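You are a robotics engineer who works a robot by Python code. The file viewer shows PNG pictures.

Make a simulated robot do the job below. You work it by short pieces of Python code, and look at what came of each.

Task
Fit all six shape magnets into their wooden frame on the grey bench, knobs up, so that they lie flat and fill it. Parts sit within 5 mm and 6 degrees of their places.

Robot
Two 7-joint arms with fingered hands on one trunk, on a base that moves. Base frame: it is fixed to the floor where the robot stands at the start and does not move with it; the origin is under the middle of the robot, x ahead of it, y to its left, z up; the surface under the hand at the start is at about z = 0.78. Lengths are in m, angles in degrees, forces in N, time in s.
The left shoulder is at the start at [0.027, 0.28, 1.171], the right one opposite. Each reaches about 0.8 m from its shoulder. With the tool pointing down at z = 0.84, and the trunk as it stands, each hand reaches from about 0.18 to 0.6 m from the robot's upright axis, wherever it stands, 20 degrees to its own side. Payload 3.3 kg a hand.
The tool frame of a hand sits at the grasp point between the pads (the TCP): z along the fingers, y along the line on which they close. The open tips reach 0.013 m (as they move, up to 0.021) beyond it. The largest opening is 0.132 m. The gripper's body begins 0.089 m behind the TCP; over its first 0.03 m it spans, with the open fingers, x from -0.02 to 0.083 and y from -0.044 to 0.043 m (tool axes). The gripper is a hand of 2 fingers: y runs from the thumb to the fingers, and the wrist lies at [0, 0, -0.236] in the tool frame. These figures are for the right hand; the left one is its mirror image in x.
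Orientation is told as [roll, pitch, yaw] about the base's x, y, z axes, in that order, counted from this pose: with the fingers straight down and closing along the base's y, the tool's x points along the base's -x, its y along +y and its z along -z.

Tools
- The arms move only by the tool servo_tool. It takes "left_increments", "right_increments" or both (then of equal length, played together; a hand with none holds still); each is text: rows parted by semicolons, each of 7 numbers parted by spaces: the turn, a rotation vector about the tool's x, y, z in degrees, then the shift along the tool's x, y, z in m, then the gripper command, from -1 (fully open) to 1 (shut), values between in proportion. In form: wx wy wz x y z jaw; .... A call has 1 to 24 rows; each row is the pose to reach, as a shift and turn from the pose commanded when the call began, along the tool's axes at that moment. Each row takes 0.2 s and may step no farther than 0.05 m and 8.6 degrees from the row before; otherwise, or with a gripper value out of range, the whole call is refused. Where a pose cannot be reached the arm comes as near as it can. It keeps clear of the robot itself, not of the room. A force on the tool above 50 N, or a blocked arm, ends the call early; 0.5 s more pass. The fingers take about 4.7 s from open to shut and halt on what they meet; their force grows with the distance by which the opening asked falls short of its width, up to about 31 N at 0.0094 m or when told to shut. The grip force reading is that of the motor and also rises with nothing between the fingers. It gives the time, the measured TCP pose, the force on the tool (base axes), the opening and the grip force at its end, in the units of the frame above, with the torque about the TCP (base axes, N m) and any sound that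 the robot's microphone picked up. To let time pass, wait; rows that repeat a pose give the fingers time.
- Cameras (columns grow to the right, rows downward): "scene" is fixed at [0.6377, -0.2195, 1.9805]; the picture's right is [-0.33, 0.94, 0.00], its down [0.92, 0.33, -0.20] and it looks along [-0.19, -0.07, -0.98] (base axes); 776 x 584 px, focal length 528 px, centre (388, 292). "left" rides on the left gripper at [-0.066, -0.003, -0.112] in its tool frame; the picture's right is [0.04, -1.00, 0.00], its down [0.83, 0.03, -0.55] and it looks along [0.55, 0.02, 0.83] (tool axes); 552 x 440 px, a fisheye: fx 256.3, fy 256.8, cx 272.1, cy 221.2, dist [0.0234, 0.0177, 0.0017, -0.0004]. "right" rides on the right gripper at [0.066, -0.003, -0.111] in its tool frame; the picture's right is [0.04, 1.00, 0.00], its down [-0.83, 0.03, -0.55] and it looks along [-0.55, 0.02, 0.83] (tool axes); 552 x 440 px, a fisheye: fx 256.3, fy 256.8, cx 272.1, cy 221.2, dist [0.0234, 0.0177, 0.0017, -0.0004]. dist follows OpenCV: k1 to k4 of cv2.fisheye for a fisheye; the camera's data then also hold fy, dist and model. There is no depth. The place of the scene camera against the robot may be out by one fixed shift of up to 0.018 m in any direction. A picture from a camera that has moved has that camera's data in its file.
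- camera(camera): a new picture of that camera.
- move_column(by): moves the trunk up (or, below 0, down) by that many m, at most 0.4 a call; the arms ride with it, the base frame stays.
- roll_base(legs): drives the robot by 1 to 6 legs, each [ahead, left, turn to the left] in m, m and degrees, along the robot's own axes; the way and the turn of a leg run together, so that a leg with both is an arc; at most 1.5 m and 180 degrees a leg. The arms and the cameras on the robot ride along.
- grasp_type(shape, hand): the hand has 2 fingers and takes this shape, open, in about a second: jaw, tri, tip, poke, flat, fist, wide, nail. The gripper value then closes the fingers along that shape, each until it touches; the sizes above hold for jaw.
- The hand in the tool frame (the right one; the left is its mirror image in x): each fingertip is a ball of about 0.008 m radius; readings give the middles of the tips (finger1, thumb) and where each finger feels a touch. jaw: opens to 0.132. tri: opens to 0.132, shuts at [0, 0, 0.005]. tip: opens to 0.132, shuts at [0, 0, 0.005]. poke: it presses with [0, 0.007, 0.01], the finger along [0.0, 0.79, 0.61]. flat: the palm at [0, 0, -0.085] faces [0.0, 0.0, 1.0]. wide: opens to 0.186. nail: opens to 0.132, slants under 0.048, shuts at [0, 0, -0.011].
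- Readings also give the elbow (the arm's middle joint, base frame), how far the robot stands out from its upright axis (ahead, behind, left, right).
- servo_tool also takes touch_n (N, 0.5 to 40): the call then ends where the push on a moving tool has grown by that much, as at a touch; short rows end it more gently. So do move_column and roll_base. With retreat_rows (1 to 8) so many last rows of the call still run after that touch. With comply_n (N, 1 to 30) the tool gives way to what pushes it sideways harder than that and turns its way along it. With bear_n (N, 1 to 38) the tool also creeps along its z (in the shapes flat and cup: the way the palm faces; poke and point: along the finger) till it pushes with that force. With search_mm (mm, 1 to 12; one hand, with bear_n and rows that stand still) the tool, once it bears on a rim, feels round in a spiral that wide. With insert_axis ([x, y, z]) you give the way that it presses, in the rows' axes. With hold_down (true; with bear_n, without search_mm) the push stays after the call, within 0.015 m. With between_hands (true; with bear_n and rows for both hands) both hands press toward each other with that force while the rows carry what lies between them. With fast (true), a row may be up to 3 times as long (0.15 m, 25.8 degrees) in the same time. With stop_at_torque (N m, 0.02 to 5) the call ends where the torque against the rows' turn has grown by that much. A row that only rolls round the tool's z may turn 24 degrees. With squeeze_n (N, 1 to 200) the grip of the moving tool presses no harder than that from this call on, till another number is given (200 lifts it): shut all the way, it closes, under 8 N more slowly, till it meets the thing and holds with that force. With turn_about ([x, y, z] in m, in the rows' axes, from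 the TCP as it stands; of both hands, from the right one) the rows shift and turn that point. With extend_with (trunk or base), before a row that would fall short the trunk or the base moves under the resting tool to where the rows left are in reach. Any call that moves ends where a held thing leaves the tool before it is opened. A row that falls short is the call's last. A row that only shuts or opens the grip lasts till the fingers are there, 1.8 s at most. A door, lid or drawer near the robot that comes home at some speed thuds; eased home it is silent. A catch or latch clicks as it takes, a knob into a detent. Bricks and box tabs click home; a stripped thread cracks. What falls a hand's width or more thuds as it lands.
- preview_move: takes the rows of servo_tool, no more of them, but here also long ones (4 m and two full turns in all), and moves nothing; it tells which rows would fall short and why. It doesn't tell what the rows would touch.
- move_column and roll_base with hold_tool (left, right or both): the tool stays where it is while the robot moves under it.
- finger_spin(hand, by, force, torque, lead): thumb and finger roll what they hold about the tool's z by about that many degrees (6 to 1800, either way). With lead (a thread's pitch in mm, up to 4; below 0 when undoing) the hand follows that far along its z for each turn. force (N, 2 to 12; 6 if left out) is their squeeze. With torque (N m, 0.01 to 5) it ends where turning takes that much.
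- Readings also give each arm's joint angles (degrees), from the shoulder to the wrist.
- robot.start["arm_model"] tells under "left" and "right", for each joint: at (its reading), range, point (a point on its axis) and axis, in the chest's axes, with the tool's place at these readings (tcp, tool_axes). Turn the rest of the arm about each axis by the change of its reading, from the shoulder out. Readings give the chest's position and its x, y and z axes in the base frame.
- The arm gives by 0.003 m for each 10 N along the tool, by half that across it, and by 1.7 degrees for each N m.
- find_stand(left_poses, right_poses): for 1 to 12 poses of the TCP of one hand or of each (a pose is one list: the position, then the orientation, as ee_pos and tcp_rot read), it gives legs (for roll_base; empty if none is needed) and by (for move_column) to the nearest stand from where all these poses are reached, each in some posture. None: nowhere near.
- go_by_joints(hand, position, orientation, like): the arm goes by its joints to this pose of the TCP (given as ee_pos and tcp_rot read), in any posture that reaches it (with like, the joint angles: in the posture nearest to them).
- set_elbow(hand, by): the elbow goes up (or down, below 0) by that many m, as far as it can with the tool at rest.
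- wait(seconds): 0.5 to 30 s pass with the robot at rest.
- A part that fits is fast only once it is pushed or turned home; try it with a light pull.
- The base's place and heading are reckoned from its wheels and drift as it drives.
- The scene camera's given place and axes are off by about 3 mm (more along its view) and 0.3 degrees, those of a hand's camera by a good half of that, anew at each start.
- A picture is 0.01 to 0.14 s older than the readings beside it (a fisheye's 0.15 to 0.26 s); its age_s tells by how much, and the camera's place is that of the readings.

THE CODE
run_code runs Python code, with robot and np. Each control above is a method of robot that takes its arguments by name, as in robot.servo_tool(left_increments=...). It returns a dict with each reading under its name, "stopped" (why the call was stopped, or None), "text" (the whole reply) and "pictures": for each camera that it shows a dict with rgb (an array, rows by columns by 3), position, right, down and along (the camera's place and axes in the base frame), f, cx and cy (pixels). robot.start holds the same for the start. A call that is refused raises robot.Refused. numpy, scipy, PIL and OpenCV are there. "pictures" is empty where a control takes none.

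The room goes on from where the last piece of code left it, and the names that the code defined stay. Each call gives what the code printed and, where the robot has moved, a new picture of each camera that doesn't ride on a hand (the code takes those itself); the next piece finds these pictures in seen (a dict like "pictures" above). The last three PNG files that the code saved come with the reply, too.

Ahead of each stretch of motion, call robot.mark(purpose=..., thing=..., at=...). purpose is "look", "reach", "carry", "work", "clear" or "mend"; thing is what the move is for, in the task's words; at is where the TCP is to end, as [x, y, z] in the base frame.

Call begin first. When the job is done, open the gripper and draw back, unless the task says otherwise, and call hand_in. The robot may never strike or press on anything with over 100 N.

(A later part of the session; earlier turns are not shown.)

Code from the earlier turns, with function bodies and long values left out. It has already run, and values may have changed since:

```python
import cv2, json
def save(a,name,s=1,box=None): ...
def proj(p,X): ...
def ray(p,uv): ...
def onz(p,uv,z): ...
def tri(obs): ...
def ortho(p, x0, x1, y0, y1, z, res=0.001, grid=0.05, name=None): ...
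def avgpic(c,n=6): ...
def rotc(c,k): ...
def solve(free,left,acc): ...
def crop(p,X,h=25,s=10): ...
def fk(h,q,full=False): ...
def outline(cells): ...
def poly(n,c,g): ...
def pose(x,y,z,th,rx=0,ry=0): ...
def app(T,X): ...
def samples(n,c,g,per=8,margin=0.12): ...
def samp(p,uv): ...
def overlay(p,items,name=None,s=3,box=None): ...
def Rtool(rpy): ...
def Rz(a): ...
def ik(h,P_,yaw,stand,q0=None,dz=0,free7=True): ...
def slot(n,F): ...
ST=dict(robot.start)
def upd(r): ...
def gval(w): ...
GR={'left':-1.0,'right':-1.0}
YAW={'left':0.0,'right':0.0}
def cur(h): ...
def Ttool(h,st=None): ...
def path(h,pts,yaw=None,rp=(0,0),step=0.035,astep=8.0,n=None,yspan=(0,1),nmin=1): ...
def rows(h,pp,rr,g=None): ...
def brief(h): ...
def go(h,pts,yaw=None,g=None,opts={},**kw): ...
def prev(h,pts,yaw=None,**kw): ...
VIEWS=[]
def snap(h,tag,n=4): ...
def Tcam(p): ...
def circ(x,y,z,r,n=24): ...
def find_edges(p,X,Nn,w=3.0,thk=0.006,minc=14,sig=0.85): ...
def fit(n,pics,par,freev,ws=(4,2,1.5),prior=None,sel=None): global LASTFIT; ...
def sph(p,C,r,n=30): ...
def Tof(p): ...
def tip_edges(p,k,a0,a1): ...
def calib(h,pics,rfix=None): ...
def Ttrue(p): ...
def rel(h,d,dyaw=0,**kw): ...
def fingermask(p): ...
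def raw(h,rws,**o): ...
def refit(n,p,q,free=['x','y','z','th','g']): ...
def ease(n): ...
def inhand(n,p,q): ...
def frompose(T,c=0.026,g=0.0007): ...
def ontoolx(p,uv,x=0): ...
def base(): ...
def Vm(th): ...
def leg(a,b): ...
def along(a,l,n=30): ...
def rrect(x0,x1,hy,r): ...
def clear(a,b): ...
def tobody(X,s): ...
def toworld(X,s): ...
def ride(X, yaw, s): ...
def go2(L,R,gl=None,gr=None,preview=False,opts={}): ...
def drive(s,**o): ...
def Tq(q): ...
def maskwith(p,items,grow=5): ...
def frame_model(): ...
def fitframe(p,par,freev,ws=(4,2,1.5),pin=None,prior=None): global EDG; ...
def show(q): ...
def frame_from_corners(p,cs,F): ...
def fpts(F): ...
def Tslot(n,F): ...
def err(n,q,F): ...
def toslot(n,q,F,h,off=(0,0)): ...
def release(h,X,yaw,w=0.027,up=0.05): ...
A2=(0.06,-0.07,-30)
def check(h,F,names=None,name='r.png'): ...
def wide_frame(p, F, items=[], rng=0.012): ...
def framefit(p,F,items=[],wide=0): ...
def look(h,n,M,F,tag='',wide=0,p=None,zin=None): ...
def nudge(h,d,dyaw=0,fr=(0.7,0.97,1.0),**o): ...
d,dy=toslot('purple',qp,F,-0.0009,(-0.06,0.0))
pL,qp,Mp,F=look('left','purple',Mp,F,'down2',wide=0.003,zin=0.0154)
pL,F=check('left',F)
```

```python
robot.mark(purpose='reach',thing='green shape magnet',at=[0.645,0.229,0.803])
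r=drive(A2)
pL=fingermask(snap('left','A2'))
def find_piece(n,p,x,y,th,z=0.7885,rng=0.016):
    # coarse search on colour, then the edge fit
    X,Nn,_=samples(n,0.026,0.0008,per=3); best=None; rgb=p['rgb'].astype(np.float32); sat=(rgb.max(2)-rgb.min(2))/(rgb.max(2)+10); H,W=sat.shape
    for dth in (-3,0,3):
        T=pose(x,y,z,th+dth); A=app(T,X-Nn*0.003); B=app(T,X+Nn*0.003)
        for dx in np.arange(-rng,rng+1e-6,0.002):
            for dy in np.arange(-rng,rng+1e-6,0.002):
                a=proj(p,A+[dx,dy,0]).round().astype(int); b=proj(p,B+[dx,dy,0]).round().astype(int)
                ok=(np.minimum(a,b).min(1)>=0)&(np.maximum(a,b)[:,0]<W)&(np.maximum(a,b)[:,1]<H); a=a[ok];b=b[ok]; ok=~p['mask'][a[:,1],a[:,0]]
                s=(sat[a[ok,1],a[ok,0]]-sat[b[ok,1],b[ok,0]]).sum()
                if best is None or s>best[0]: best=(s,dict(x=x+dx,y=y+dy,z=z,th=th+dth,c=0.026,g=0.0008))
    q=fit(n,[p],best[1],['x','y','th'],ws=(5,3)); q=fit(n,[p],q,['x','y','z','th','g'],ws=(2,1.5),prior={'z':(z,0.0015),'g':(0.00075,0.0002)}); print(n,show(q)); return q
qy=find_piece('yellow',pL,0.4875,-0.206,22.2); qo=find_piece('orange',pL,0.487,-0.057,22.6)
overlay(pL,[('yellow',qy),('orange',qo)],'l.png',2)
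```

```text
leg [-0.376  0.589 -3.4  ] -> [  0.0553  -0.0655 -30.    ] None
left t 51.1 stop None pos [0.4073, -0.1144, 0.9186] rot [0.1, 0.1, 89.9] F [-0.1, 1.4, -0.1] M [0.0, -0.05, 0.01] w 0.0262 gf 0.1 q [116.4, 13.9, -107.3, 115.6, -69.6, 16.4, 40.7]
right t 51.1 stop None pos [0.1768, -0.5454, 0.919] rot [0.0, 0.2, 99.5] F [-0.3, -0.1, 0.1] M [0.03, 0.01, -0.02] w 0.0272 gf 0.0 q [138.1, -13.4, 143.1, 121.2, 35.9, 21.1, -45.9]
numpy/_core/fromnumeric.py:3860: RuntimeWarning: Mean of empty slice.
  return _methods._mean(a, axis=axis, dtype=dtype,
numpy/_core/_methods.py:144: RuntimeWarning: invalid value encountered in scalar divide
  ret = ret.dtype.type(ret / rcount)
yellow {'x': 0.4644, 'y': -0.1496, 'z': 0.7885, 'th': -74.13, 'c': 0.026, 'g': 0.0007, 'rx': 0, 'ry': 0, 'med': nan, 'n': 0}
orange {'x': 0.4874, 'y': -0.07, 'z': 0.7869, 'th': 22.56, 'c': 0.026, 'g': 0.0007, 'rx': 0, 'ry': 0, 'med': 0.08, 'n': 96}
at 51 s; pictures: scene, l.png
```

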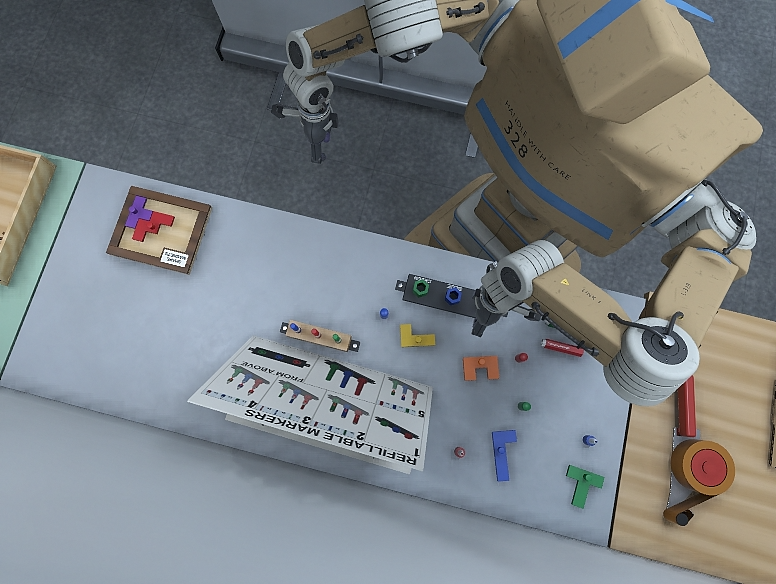

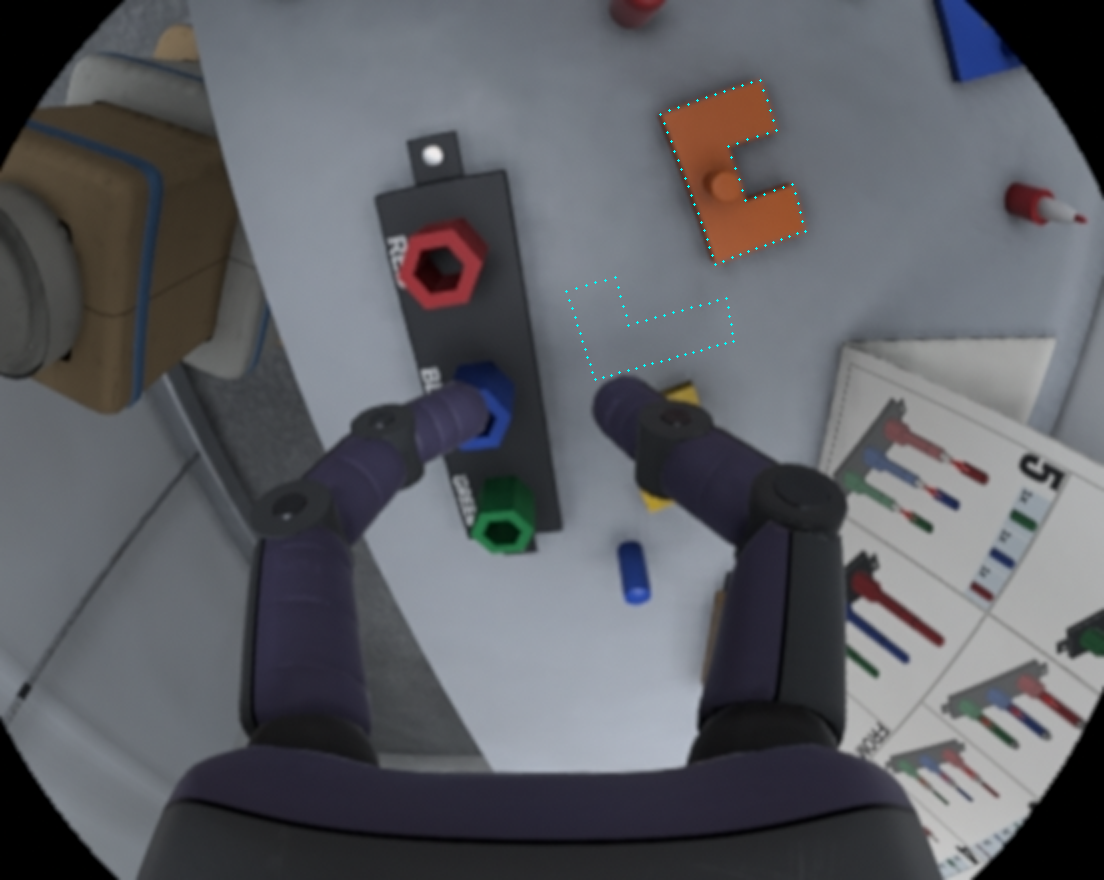

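```python
def gop(h,pts,yaw=None,**kw):
    k={a:b for a,b in kw.items() if a not in('g','opts')}; pp,rr=path(h,pts,yaw,**k); t=robot.preview_move(**{h+'_increments':rows(h,pp,rr)})['text']
    assert t.startswith('every row is in reach'),t
    return go(h,pts,yaw,**kw)
r=gop('left',[[0.645,0.217,0.91],[0.645,0.217,0.836]],90,step=0.04)
def see_knob(h,n,x,y,th,rng=0.012):
    p=fingermask(snap(h,n+' hover')); q=find_piece(n,p,x,y,th,z=0.7885 if h=='left' else 0.790,rng=rng); T=Ttrue(p)
    print('knob in tool mm',(app(np.linalg.inv(T),[q['x'],q['y'],q['z']])*1e3).round(2))
    overlay(p,[(n,q),circ(q['x'],q['y'],q['z']+0.018,0.007)],'h.png',2.5); return p,q,T
pL,qg,T=see_knob('left','green',0.644,0.216,0)
```

```text
left t 55.1 stop None pos [0.6437, 0.2175, 0.8358] rot [0.1, 0.2, 89.9] F [0.0, 0.9, 1.1] M [0.02, -0.02, 0.0] w 0.0257 gf 0.1 q [114.0, 63.5, -132.7, 81.9, -68.5, 12.7, -43.1]
green {'x': 0.6425, 'y': 0.2172, 'z': 0.7882, 'th': 0.14, 'c': 0.026, 'g': 0.0007, 'rx': 0, 'ry': 0, 'med': 0.08, 'n': 89}
knob in tool mm [-2.5  -0.46 49.64]
at 55 s; pictures: scene, h.png
```

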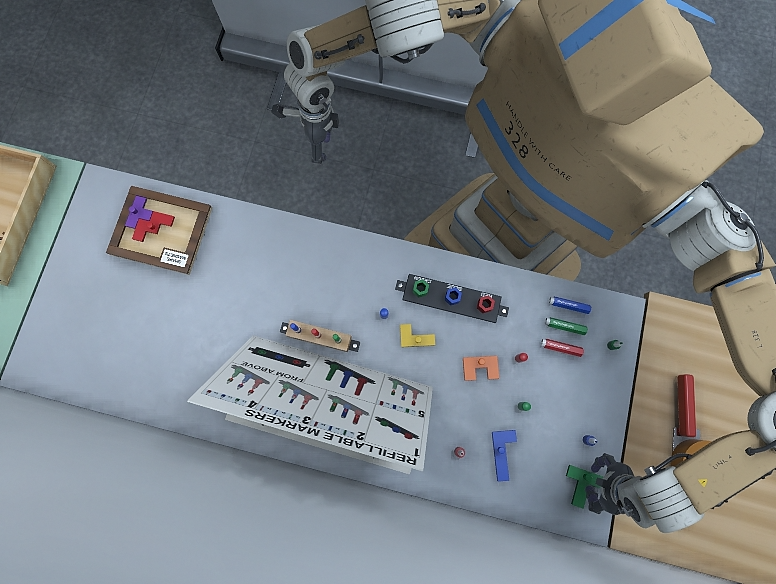

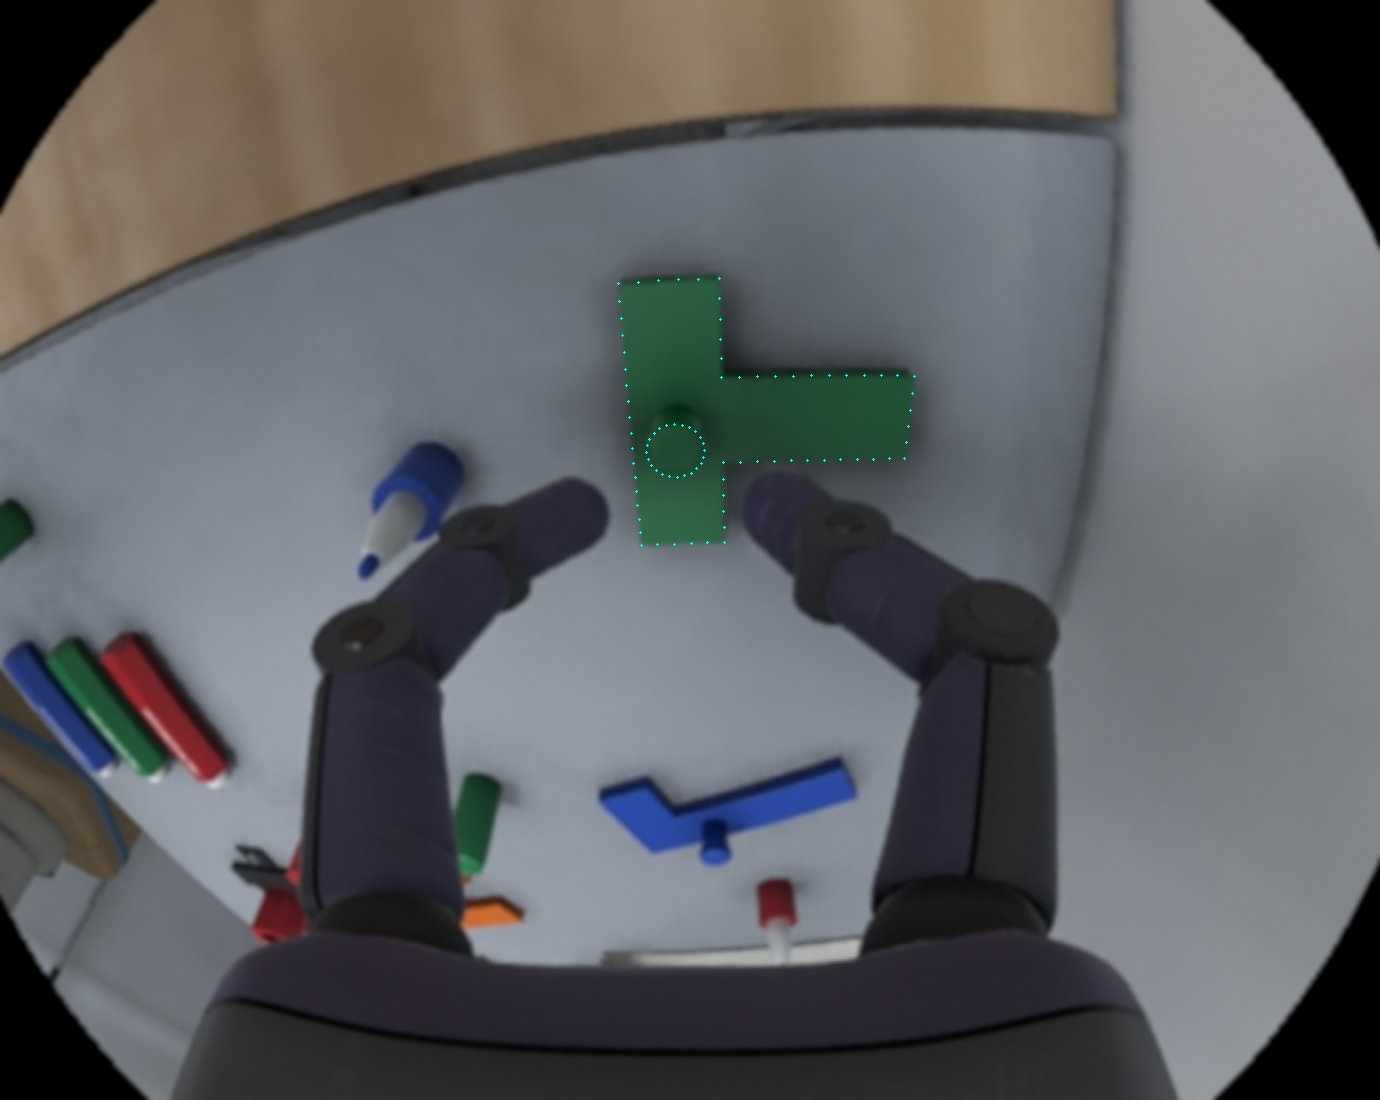

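```python
KN={'left':np.array([-0.0002,0.0005,0.0165]),'right':np.array([-0.0003,0.0004,0.0168])}
def grab(h,n,q,T,dz=0):
    d=np.array([q['x'],q['y'],q['z']+dz])-app(T,KN[h])
    r=rel(h,[[d[0],d[1],d[2]/2],d],step=0.009)
    p=fingermask(snap(h,n+' low')); q=refit(n,p,q); k=app(np.linalg.inv(Ttrue(p)),[q['x'],q['y'],q['z']]); print('knob in tool',(k*1e3).round(2),r.get(h+'_touch'))
    if abs(k[0]-KN[h][0])>0.0016 or abs(k[1]-KN[h][1])>0.003 or ST[h+'_wrist_force'][2]>2.5 or r.get(h+'_touch'): 
        overlay(p,[(n,q)],'h.png',4,(130,70,420,300)); print('NOT CLOSED'); return q,None
    r=raw(h,[[0,0,0,0,0,0,1]],squeeze_n=10)
    p=fingermask(snap(h,n+' grip')); q['g']=0.0007; q=refit(n,p,q,['x','y','z','th','g']); print(show(q)); q,M=inhand(n,p,q)
    overlay(p,[(n,q)],'h.png',4,(130,70,420,300)); return q,M
qg,Mg=grab('left','green',qg,T)
```

```text
left t 56.9 stop None pos [0.6453, 0.2186, 0.8031] rot [0.1, 0.2, 89.9] F [-1.1, -0.4, 0.7] M [0.0, -0.03, 0.02] w 0.0257 gf 0.1 q [102.4, 64.2, -123.0, 78.2, -67.4, 9.1, -45.8]
knob in tool [-0.91  0.64 16.44] None
left t 58.4 stop None pos [0.6451, 0.2185, 0.8029] rot [0.1, 0.2, 89.9] F [1.2, 0.3, 0.0] M [0.03, -0.01, 0.03] w 0.0083 gf 4.6 q [102.4, 64.2, -123.1, 78.2, -67.4, 9.2, -45.8]
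  tips [[-0.0001, 0.0117, 0.0052], [0.0003, -0.0121, 0.0038]] touch [[-0.0013, 0.0055, 0.0056], [-0.0011, -0.0086, 0.005]] None
{'x': 0.6436, 'y': 0.2184, 'z': 0.7891, 'th': -0.18, 'c': 0.026, 'g': 0.0009, 'rx': 0, 'ry': 0, 'med': 0.15, 'n': 67}
green {'x': 0.6436, 'y': 0.2184, 'z': 0.7891, 'th': -0.14, 'c': 0.026, 'g': 0.0009, 'rx': 0.25, 'ry': -0.2, 'med': 0.1, 'n': 67} knob base in tool mm [-1.26 -0.25 14.7 ] neck [-1.17 -0.21  3.7 ]
at 58 s; pictures: scene, h.png
```

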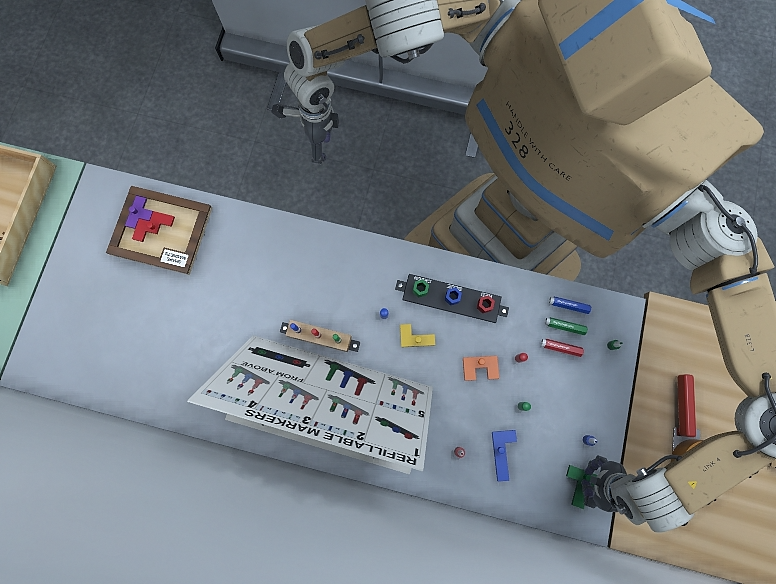

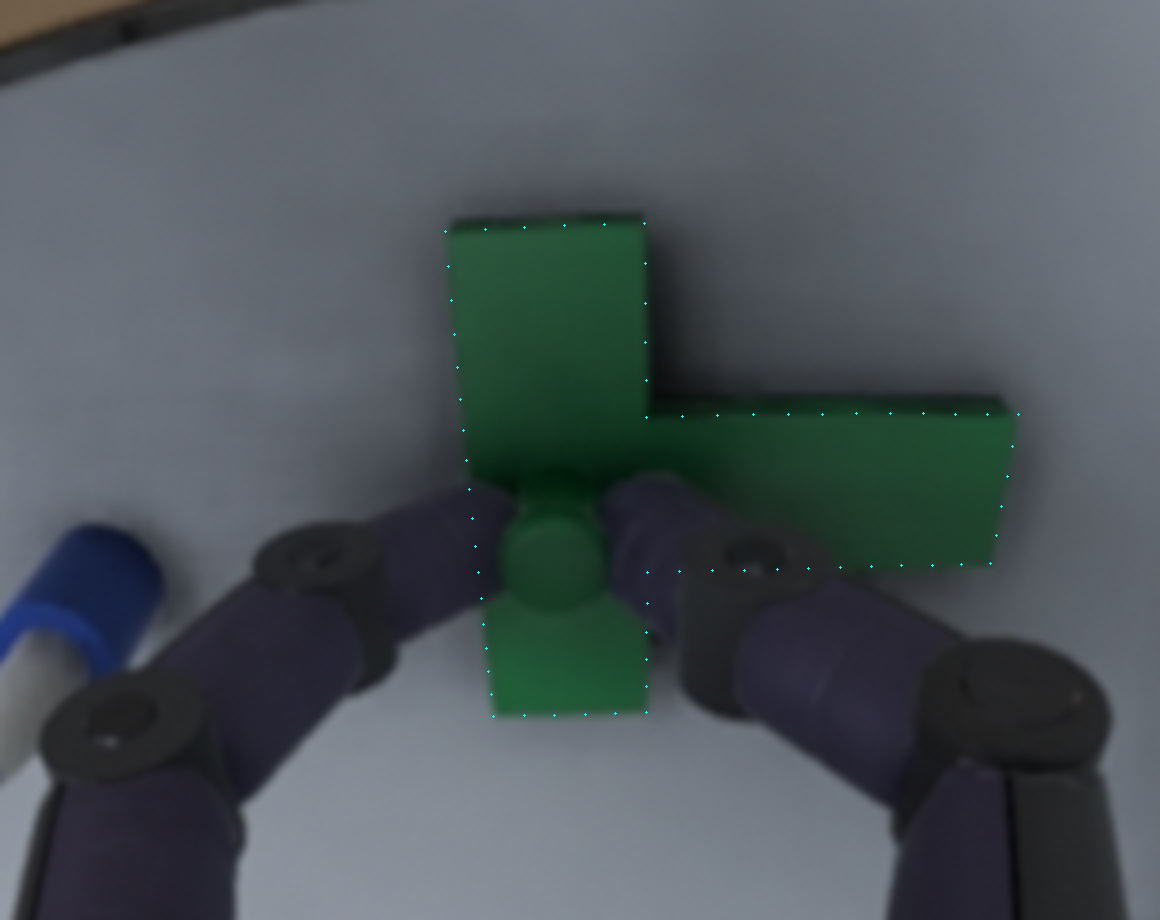

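```python
D2=(0.103,-0.75,-25)
Xl,yl=ride([0.474,-0.858,0.915],185.3,D2); print(Xl,yl)
pl,_=cur('left')
robot.mark(purpose='carry',thing='green shape magnet',at=Xl.tolist())
def lift(h,X,yaw,ztop,step=0.035):
    p0,r0=cur(h); pp,rr=path(h,[[p0[0],p0[1],ztop],X],yaw,yspan=(0.15,1),step=step)
    pp=np.vstack([p0+[0,0,0.003],pp]); rr=np.vstack([r0,rr]); assert len(pp)<=24,len(pp)
    a={h+'_increments':rows(h,pp,rr)}; t=robot.preview_move(**a)['text']; assert t.startswith('every row is in reach'),t
    r=upd(robot.servo_tool(**a)); YAW[h]=yaw if not r['stopped'] else YAW[h]; brief(h); print(r.get(h+'_touch')); return r
r=lift('left',Xl,yl,0.925)
pL=fingermask(snap('left','green up')); qg,Mg=inhand('green',pL,frompose(Ttrue(pL)@Mg,g=0.0007)); overlay(pL,[('green',qg)],'h.png',2)
B2=(0.02,-0.05,27); print(clear(base(),B2))
```

```text
[ 0.41557541 -0.20582381  0.915     ] 180.3
left t 63.6 stop None pos [0.4146, -0.2063, 0.9137] rot [0.0, 0.4, -179.4] F [-0.1, 0.4, 0.2] M [-0.03, -0.02, 0.02] w 0.0073 gf 4.5 q [113.2, -2.5, -109.2, 87.9, -70.8, 21.5, 120.9]
[[-0.0004, 0.0061, 0.0061], [0.0002, -0.007, 0.0042]]
green {'x': 0.4171, 'y': -0.2085, 'z': 0.8984, 'th': 90.47, 'rx': -1.04, 'ry': 0.71, 'c': 0.026, 'g': 0.0007, 'med': 0.11, 'n': 67} knob base in tool mm [-1.01 -0.27 15.39] neck [-0.79 -0.48  4.39]
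{'col': 0.051, 'grey': 0.014, 'part': 0.248, 'foot': 0.693, 'legL': -0.012, 'legR': 0.659}
at 64 s; pictures: scene, h.png
```

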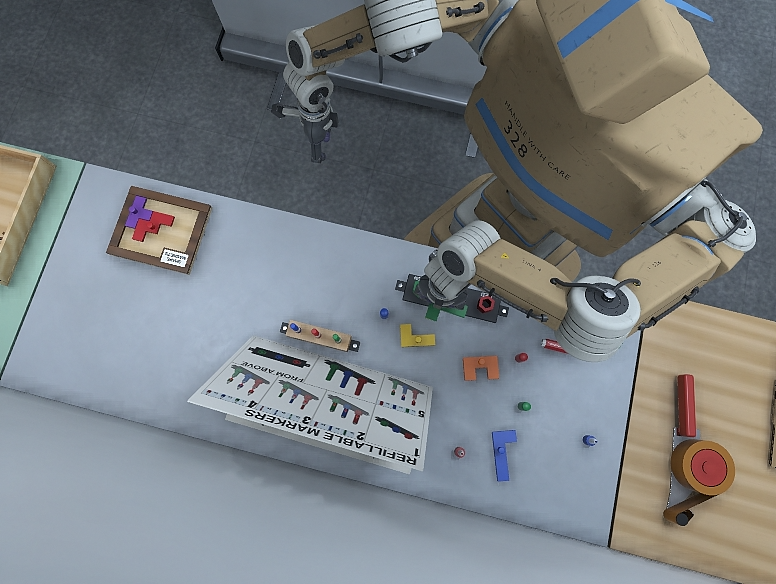

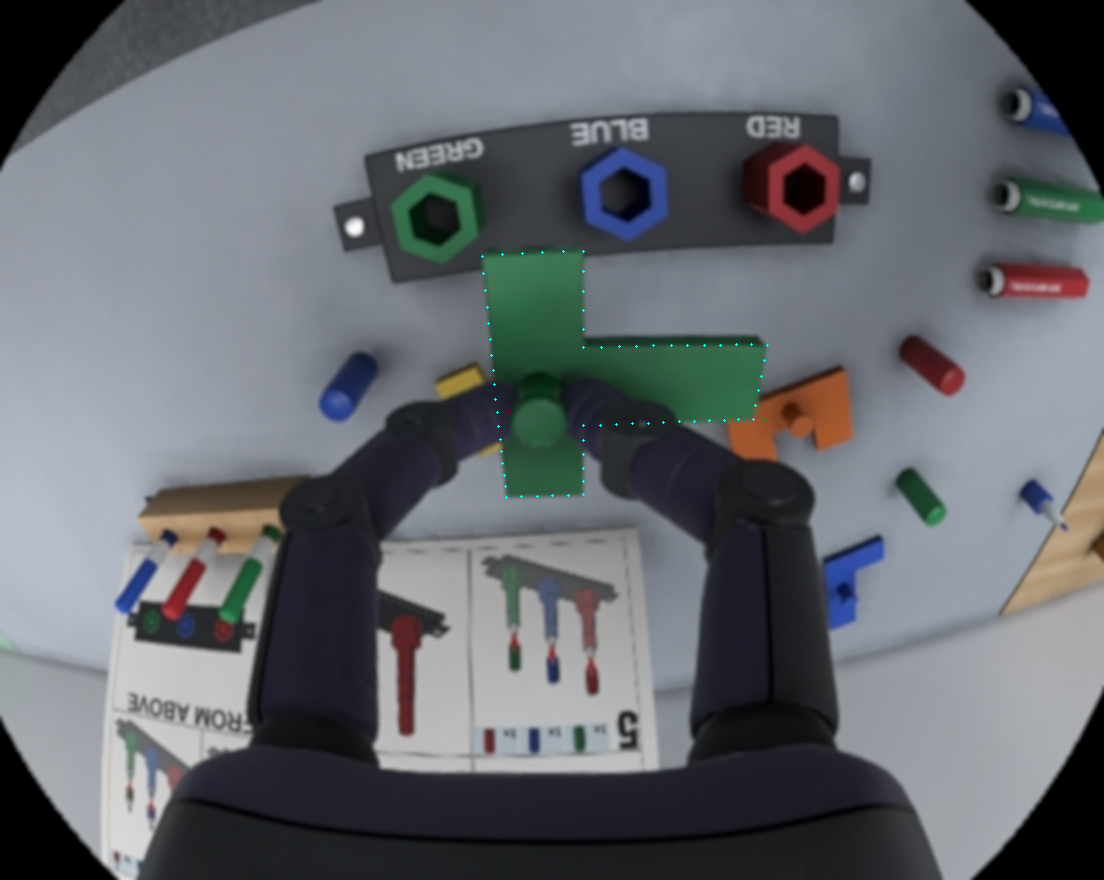

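```python
from scipy.ndimage import distance_transform_edt
CONF=[(0,0,0),(0,0,15),(0,0,-15),(0,0,60),(0,0,90),(0.075,-0.075,-30),(0.075,-0.15,0),(0.075,-0.3,0),(0.075,-0.45,0),(0.15,-0.15,-15),(0.15,-0.15,0),(0.15,-0.15,30),(0.15,-0.15,-60),(0.15,-0.15,90),(0.15,-0.3,0),(0.15,-0.3,60),(0.15,-0.75,-30),(0.225,-0.675,-15),(0.15,-0.6,-15),(0.15,-0.525,-60),(0.225,-0.675,60),(0.225,-0.675,-60),(0.225,-0.675,90),(0.108,-0.762,-27)]
def fp_(s):
    m=np.zeros((600,900),np.uint8); c=rrect(-0.28,0.28,0.27,0.08)@Rz(s[2])[:2,:2].T+np.array(s[:2]); cv2.fillPoly(m,[np.stack([(c[:,1]+1.3)/0.002,(c[:,0]+0.5)/0.002],1).round().astype(np.int32)],1); return m>0
DT=distance_transform_edt(~np.any([fp_(s) for s in CONF],0))*0.002
xx,yy=np.meshgrid(np.arange(600)*0.002-0.5,np.arange(900)*0.002-1.3,indexing='ij'); DT[xx<0.243-0.085*yy]=0
def unknown(a,b,drift=(0,0)): return round(max(DT[fp_(s+np.r_[drift,0])].max() for s in along(a,leg(np.array(a,float),b),15)),3)
for B in [(0.02,-0.05,27),(0.01,-0.08,30),(0.02,-0.10,33),(0.03,-0.13,38)]:
    print(B,unknown(base(),B,(0,0.012)),clear(base(),B),unknown(B,(0.06,-0.42,0),(0,0.012)),clear(B,(0.06,-0.42,0))['col'],ik('right',[0.4875,-0.218,0.80],156,B), toworld(tobody(cur('right')[0],base()),np.array(B)).round(3))
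```

```text
(0.02, -0.05, 27) 0.022 {'col': 0.051, 'grey': 0.014, 'part': 0.248, 'foot': 0.693, 'legL': -0.012, 'legR': 0.659} 0.0 0.07 (array([104., -21., 125., 112.,  58.,  -0., -36.]), 0.0) [ 0.489 -0.209  0.919]
(0.01, -0.08, 30) 0.012 {'col': 0.051, 'grey': 0.014, 'part': 0.23, 'foot': 0.661, 'legL': 0.006, 'legR': 0.659} 0.0 0.075 (array([104., -21., 126., 111.,  57.,   0., -32.]), 0.0) [ 0.487 -0.215  0.919]
(0.02, -0.1, 33) 0.01 {'col': 0.051, 'grey': 0.014, 'part': 0.234, 'foot': 0.647, 'legL': 0.013, 'legR': 0.658} 0.0 0.069 (array([106., -22., 128., 116.,  55.,  -2., -32.]), 0.0) [ 0.503 -0.209  0.919]
(0.03, -0.13, 38) 0.006 {'col': 0.051, 'grey': 0.014, 'part': 0.236, 'foot': 0.628, 'legL': 0.024, 'legR': 0.654} 0.0 0.061 (array([106., -23., 128., 121.,  56.,  -5., -30.]), 0.0) [ 0.521 -0.197  0.919]
at 64 s; pictures: none, as the robot has not moved
```

```python
B2=(0.005,-0.108,33); print(unknown(base(),B2,(0,0.012)))
robot.mark(purpose='reach',thing='yellow shape magnet',at=[0.4875,-0.218,0.803])
r=drive(B2)
pR,qy,T=see_knob('right','yellow',0.4875,-0.218,22.2,rng=0.018)
```

```text
0.008
leg [-5.4e-02 -4.3e-02  6.3e+01] -> [ 6.300e-03 -1.066e-01  3.270e+01] None
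left t 66.8 stop None pos [0.2981, 0.1461, 0.9121] rot [0.1, 0.5, -116.9] F [-0.5, 0.7, 0.1] M [-0.03, 0.0, 0.02] w 0.0073 gf 4.4 q [113.2, -2.4, -109.2, 88.0, -70.8, 21.4, 120.9]
right t 66.8 stop None pos [0.4905, -0.2238, 0.9183] rot [0.0, 0.1, 162.1] F [-0.7, 0.1, -0.3] M [0.04, 0.03, -0.02] w 0.0272 gf 0.1 q [138.1, -13.4, 143.1, 121.3, 35.9, 21.1, -46.0]
yellow {'x': 0.4893, 'y': -0.2194, 'z': 0.7893, 'th': 22.18, 'c': 0.026, 'g': 0.0007, 'rx': 0, 'ry': 0, 'med': 0.08, 'n': 80}
knob in tool mm [ -3.36  -5.03 133.8 ]
at 67 s; pictures: scene, h.png
```

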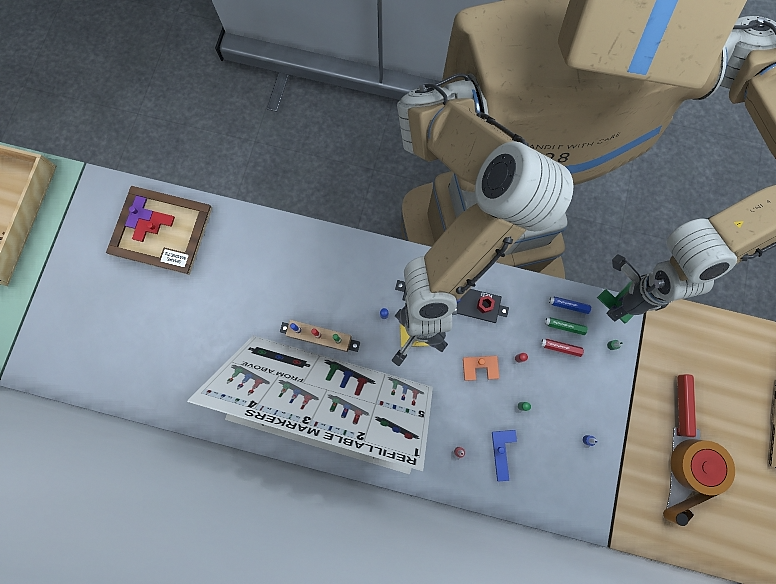

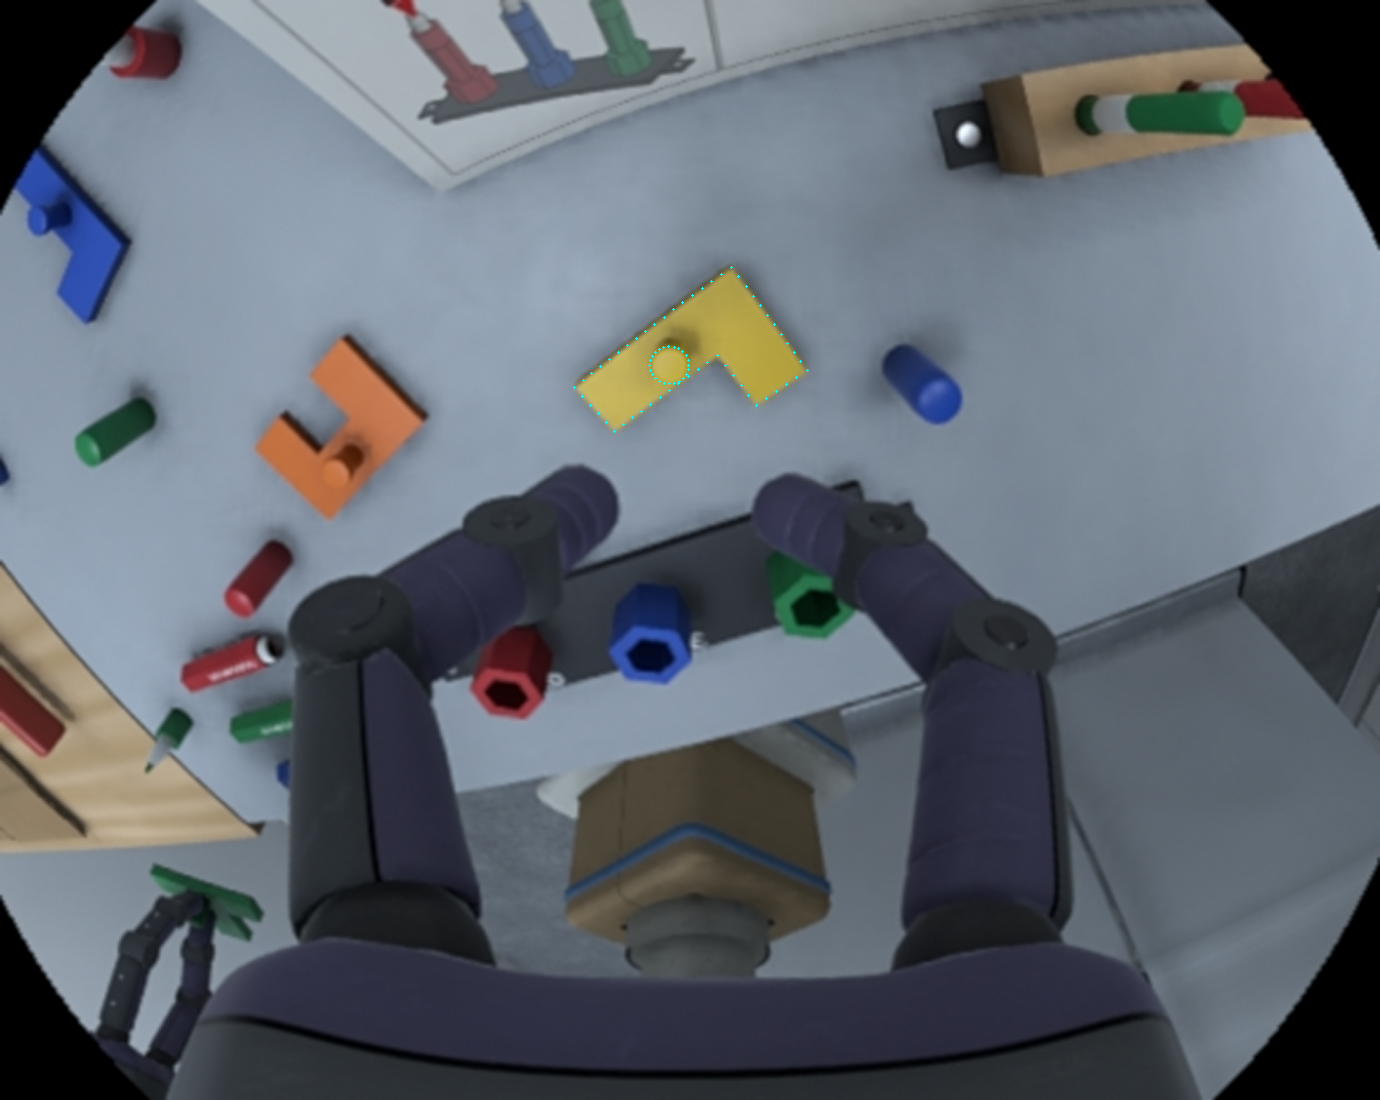

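```python
d=np.array([qy['x'],qy['y'],0.790+0.028])-app(T,KN['right']); p0,_=cur('right')
r=gop('right',[p0+[d[0],d[1],d[2]/2],p0+d],157.2,step=0.025)
pR,qy,T=see_knob('right','yellow',qy['x'],qy['y'],22.2,rng=0.006)
qy,My=grab('right','yellow',qy,T)
```

```text
right t 68.4 stop None pos [0.489, -0.2179, 0.8309] rot [0.1, -0.1, 157.2] F [0.5, -0.1, -0.7] M [0.02, -0.05, -0.02] w 0.0272 gf 0.1 q [120.2, -14.3, 141.9, 116.4, 39.9, 7.8, -37.1]
yellow {'x': 0.4907, 'y': -0.2192, 'z': 0.7891, 'th': 22.07, 'c': 0.026, 'g': 0.0008, 'rx': 0, 'ry': 0, 'med': 0.09, 'n': 55}
knob in tool mm [-0.58  0.1  45.75]
right t 70.1 stop None pos [0.4877, -0.2181, 0.8018] rot [0.1, 0.0, 157.2] F [0.3, 0.0, 2.0] M [-0.06, 0.02, 0.01] w 0.0271 gf 0.0 q [115.3, -13.6, 143.1, 114.0, 38.9, 4.4, -35.8]
knob in tool [-0.59 -0.58 16.85] [[0.0022, 0.0212, 0.0151], None]
NOT CLOSED
at 70 s; pictures: scene, h.png
```

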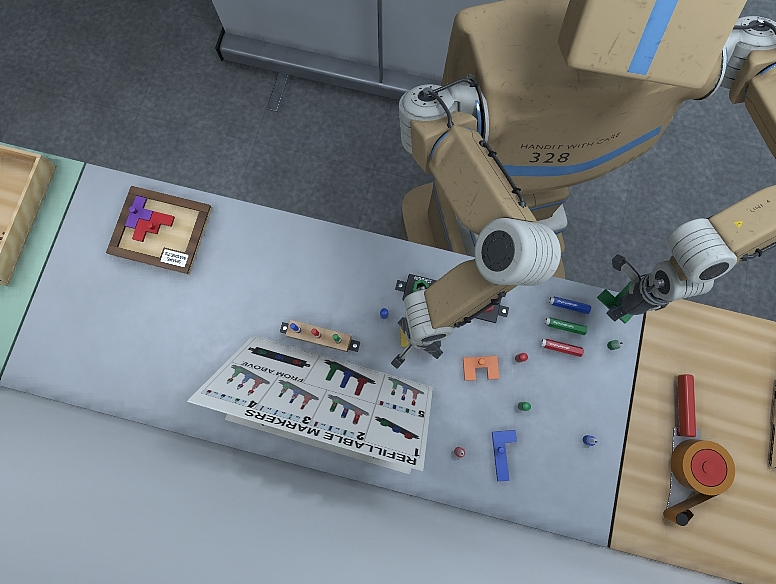

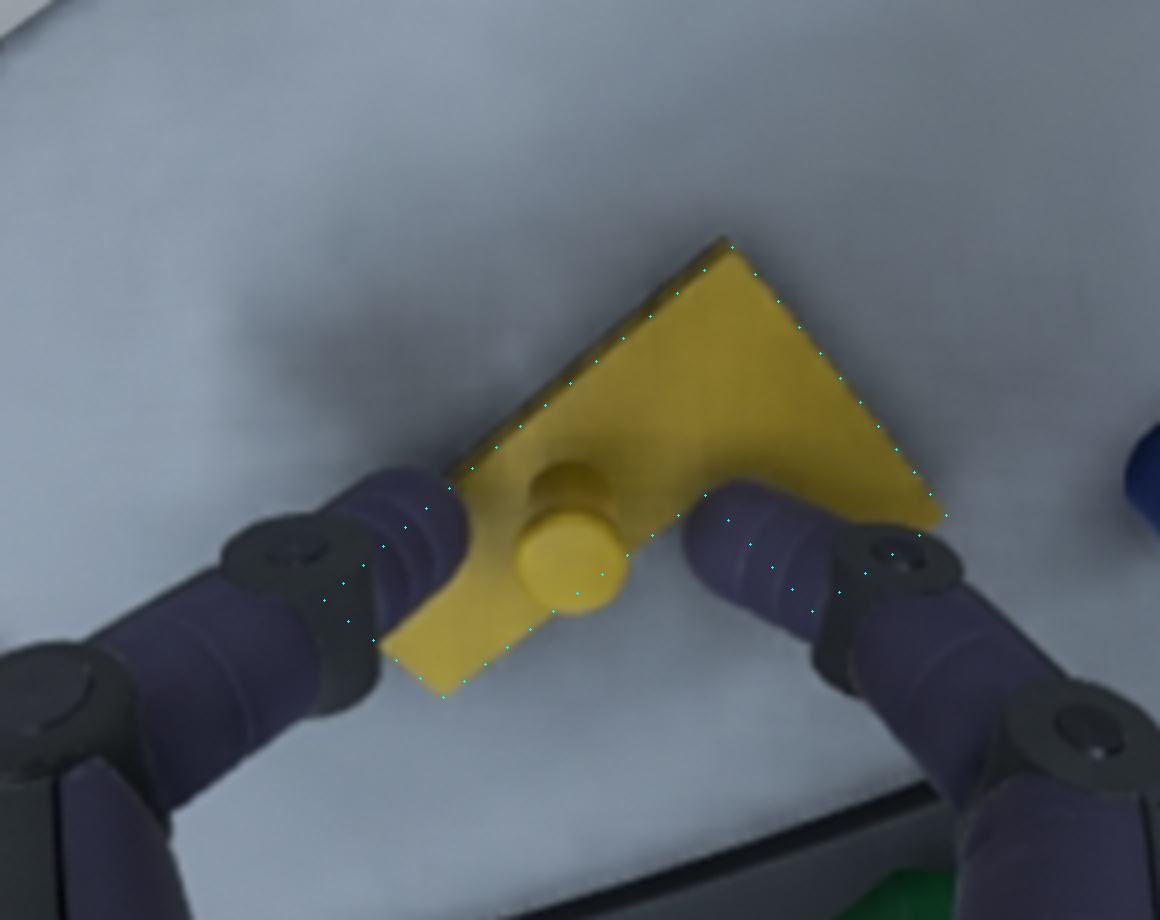

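```python
KN['right'][2]=0.0183
r=raw('right',[[0,0,0,0,-0.0005,-0.0016,GR['right']+0.06],[0,0,0,0,-0.0005,-0.0016,1]],squeeze_n=10)
pR=fingermask(snap('right','yellow grip')); qy['g']=0.0007; qy,My=inhand('yellow',pR,qy)
assert 0.005<ST['right_gripper_width']<0.015 and ST['right_grip_force']>3 and abs(My[0,3])<0.003
C2=(0.06,-0.42,0)
Xr,yr=ride([0.417,-0.81,0.925],157.2+95.3-qy['th'],C2); print(Xr,yr)
b=tobody(Xr,base()); print(np.array([toworld(b,s) for s in along(base(),leg(base(),C2),8)]).round(3))
b=tobody(cur('left')[0],base()); print(np.array([toworld(b,s) for s in along(base(),leg(base(),C2),8)]).round(3))
```

```text
right t 71.4 stop None pos [0.4881, -0.2184, 0.8021] rot [0.1, 0.0, 157.2] F [-0.3, -0.7, -0.7] M [0.03, -0.01, -0.04] w 0.0138 gf 9.8 q [115.3, -13.5, 143.0, 114.0, 39.0, 4.4, -36.0]
  tips [[-0.0001, 0.0095, 0.0032], [0.0, -0.0139, 0.0049]] touch [[0.0003, 0.0048, 0.0019], [0.0001, -0.008, 0.0018]] None
yellow {'x': 0.4868, 'y': -0.2173, 'z': 0.7857, 'th': 22.97, 'c': 0.026, 'g': 0.0007, 'rx': -7.92, 'ry': 9.87, 'med': 0.08, 'n': 35} knob base in tool mm [-2.570e+00 -1.000e-02  2.072e+01] neck [-1.46 -2.11  9.98]
[ 0.51751307 -0.24192341  0.925     ] 262.2261182987699
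[[ 0.518 -0.242  0.925]
 [ 0.523 -0.325  0.925]
 [ 0.522 -0.409  0.925]
 [ 0.514 -0.492  0.925]
 [ 0.5   -0.574  0.925]
 [ 0.479 -0.655  0.925]
 [ 0.451 -0.734  0.925]
 [ 0.417 -0.81   0.925]]
[[ 0.298  0.146  0.912]
 [ 0.336  0.079  0.912]
 [ 0.369  0.01   0.912]
 [ 0.396 -0.062  0.912]
 [ 0.416 -0.136  0.912]
 [ 0.431 -0.212  0.912]
 [ 0.44  -0.288  0.912]
 [ 0.442 -0.365  0.912]]
at 71 s; pictures: scene
```

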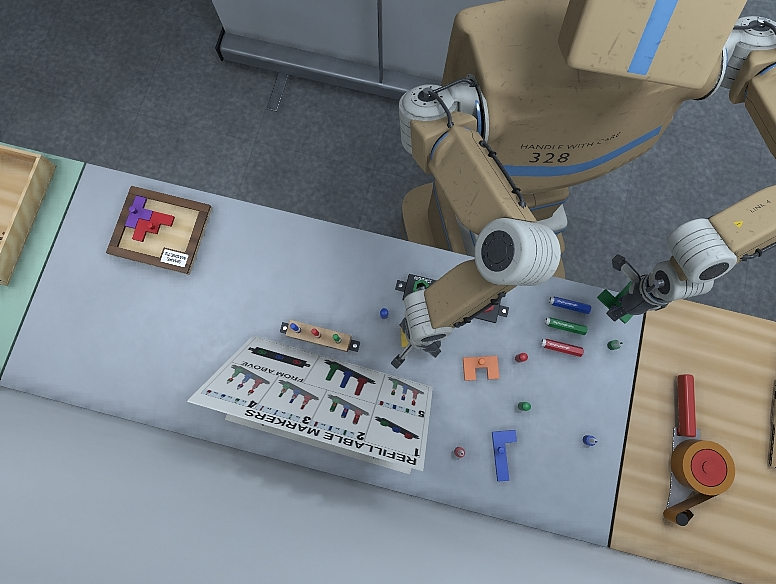

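```python
q0=dict(x=0.489,y=-0.217,z=0.789,th=22,c=0.026,g=0.0007)
qa=refit('yellow',pR,q0,['x','y','z','th']); print(show(qa),app(np.linalg.inv(Ttrue(pR)),[qa['x'],qa['y'],qa['z']]))
qb=fit('yellow',[pR],qa,['x','y','z','th','rx','ry']); print(show(qb))
ims=[overlay(pR,[('yellow',q),app(Tq(q),circ(0,0,0.018,0.007))],None,4,(190,100,380,270)) for q in (qy,qa)]
ims2=[overlay(a,[('yellow',qb),app(Tq(qb),circ(0,0,0.018,0.007))] if a is pR else [],None,4,(190,100,380,270)) for a in (pR,VIEWS[-2])]
save(np.vstack([np.hstack(ims),np.hstack(ims2)]),'h.png')
```

```text
{'x': 0.4895, 'y': -0.2164, 'z': 0.7932, 'th': 21.95, 'c': 0.026, 'g': 0.0007, 'rx': 0, 'ry': 0, 'med': 0.12, 'n': 36} [-0.00048447 -0.00182546  0.01318798]
{'x': 0.4869, 'y': -0.2173, 'z': 0.7857, 'th': 22.98, 'c': 0.026, 'g': 0.0007, 'rx': -7.94, 'ry': 9.86, 'med': 0.08, 'n': 35}
at 71 s; pictures: h.png
```

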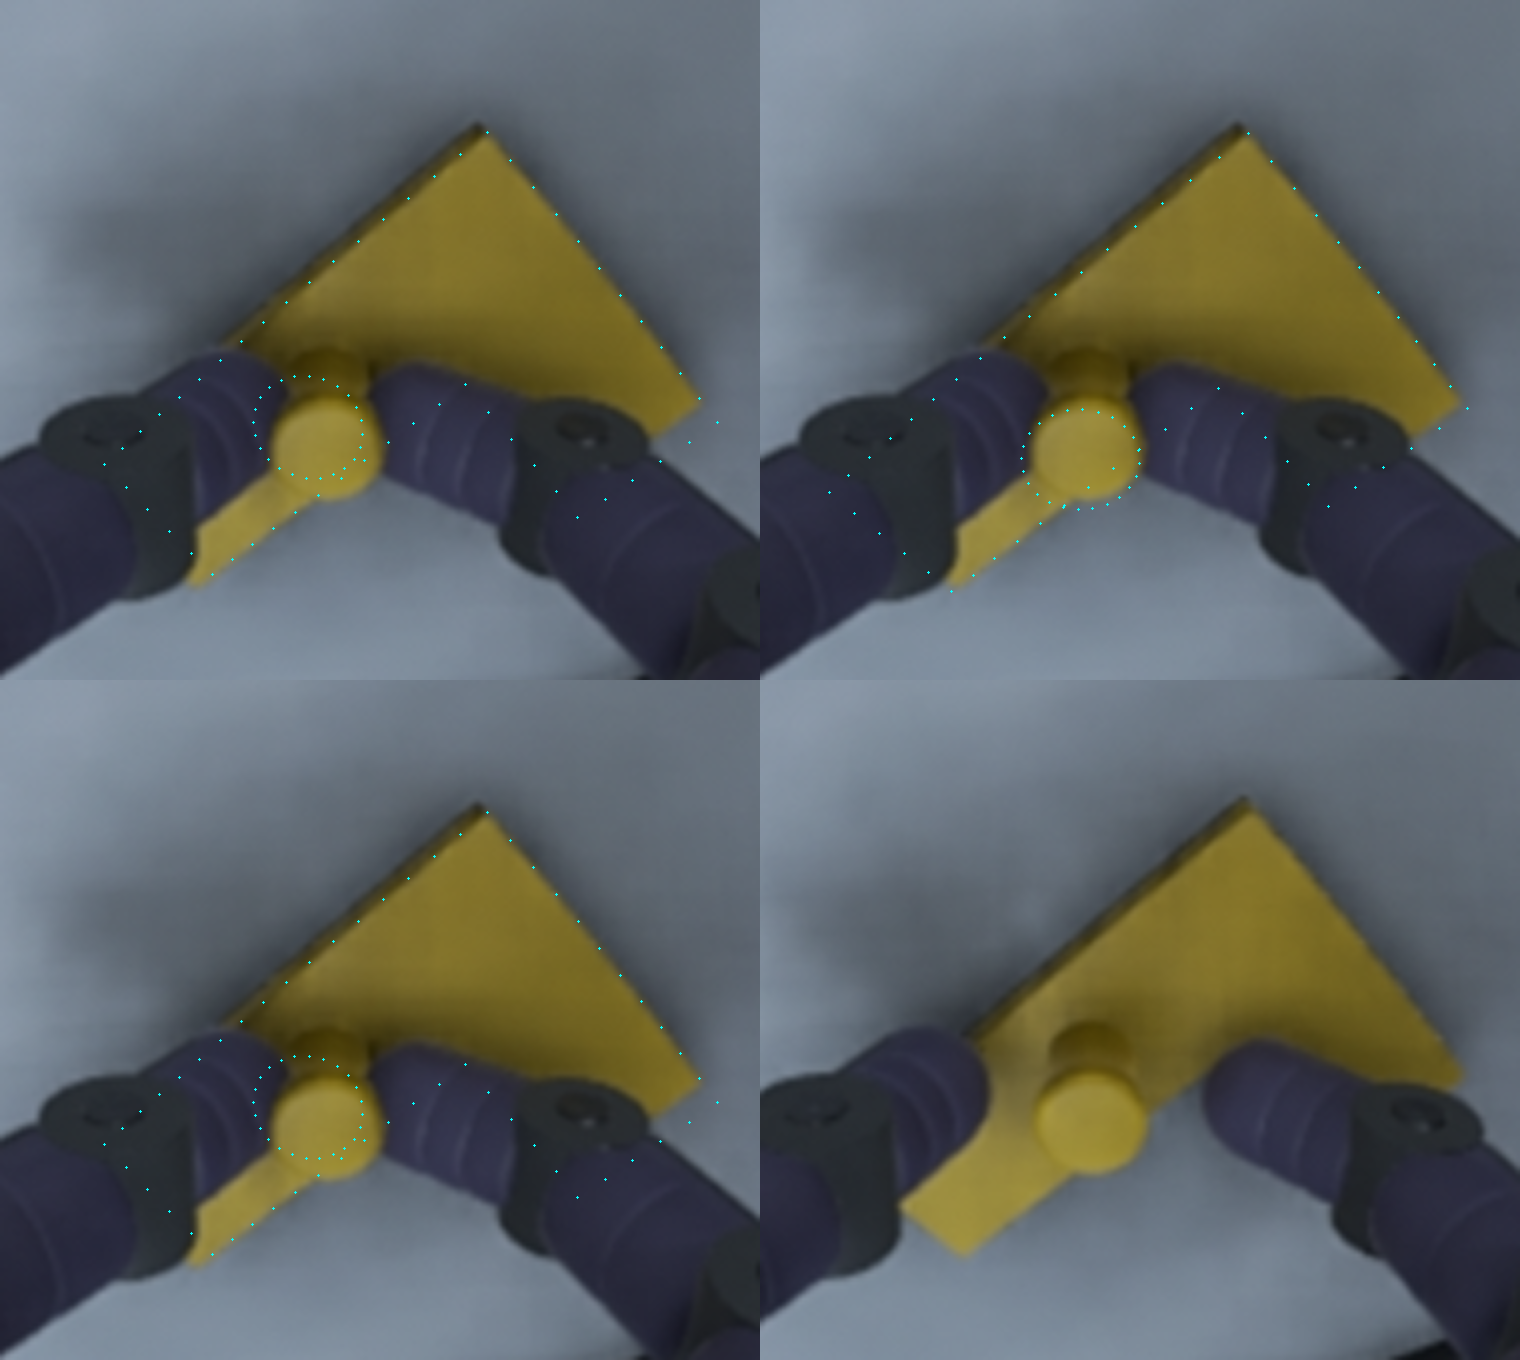

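```python
fingermask0=fingermask
def fingermask(p):
    fingermask0(p)
    if p['h']=='right' and abs(p['tips'][0][1]-p['tips'][1][1])<0.03:
        m=np.zeros(p['mask'].shape,np.uint8)
        for Q in ([(375,385),(410,358),(470,370),(530,400),(580,395),(630,410),(652,445),(760,535),(760,680),(680,680),(590,580),(540,578),(500,550),(498,520),(390,475)],
                  [(285,385),(265,358),(225,346),(150,392),(80,400),(40,430),(38,455),(0,470),(0,665),(115,600),(170,590),(200,560),(198,525),(272,470)],
                  [(290,350),(365,350),(385,450),(360,498),(300,498),(272,450)]):
            cv2.fillPoly(m,[(np.array(Q)/4+[190,100]).round().astype(np.int32)],1)
        m=cv2.dilate(m,cv2.getStructuringElement(cv2.MORPH_ELLIPSE,(9,9))); p['mask'][100:270,190:380]=m[100:270,190:380]>0
    return p
fingermask(pR)
qa=fit('yellow',[pR],dict(qa,z=0.7895,x=qa['x']-0.0017),['x','y','th'],ws=(4,2)); qa=fit('yellow',[pR],qa,['x','y','z','th','g'],prior={'g':(0.00075,0.0002)}); print(show(qa),app(np.linalg.inv(Ttrue(pR)),[qa['x'],qa['y'],qa['z']]),np.bincount(LASTFIT[0]))
print(show(fit('yellow',[pR],qa,['x','y','z','th','rx','ry'])))
qy=qa; My=np.linalg.inv(Ttrue(pR))@Tq(qy)
C2=(0.075,-0.40,0)
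Xr,yr=ride([0.40,-0.81,0.935],157.2+95.3-qy['th'],C2); print(Xr,yr,clear(base(),C2),unknown(base(),C2,(0,0.012)))
robot.mark(purpose='carry',thing='yellow shape magnet',at=[0.417,-0.81,0.815])
r=lift('right',Xr,yr,0.91)
pR=fingermask(snap('right','yellow up')); q=fit('yellow',[pR],frompose(Ttrue(pR)@My,g=qy['g']),['x','y','z','th','rx','ry']); print(show(q),(np.linalg.inv(Ttrue(pR))@Tq(q))[:3,3])
overlay(pR,[('yellow',q),app(Tq(q),circ(0,0,0.018,0.007))],'h.png',2.5)
```

```text
{'x': 0.4883, 'y': -0.2166, 'z': 0.79, 'th': 22.38, 'c': 0.026, 'g': 0.0006, 'rx': 0, 'ry': 0, 'med': 0.11, 'n': 34} [-0.0015109  -0.00121735  0.01645055] [16 11  0  5  0  2]
{'x': 0.4885, 'y': -0.2166, 'z': 0.7905, 'th': 22.0, 'c': 0.026, 'g': 0.0006, 'rx': 0.93, 'ry': 0.31, 'med': 0.08, 'n': 36}
[ 0.50138954 -0.27604132  0.935     ] 262.8244166417651 {'col': 0.069, 'grey': 0.039, 'part': 0.221, 'foot': 0.412, 'legL': 0.095, 'legR': 0.37} 0.0
right t 75.7 stop None pos [0.5024, -0.2756, 0.9363] rot [0.1, 0.0, -97.4] F [0.0, -0.6, 0.3] M [0.0, -0.01, 0.0] w 0.0138 gf 10.3 q [133.5, -12.5, 126.0, 120.9, 48.5, 22.6, -153.6]
[[0.0005, 0.0052, 0.0015], [0.0001, -0.0077, 0.002]]
{'x': 0.5012, 'y': -0.2752, 'z': 0.9197, 'th': 128.14, 'rx': -4.71, 'ry': -4.91, 'c': 0.026, 'g': 0.0006, 'med': 0.1, 'n': 28} [-0.00267283 -0.00085892  0.0201755 ]
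at 76 s; pictures: scene, h.png
```

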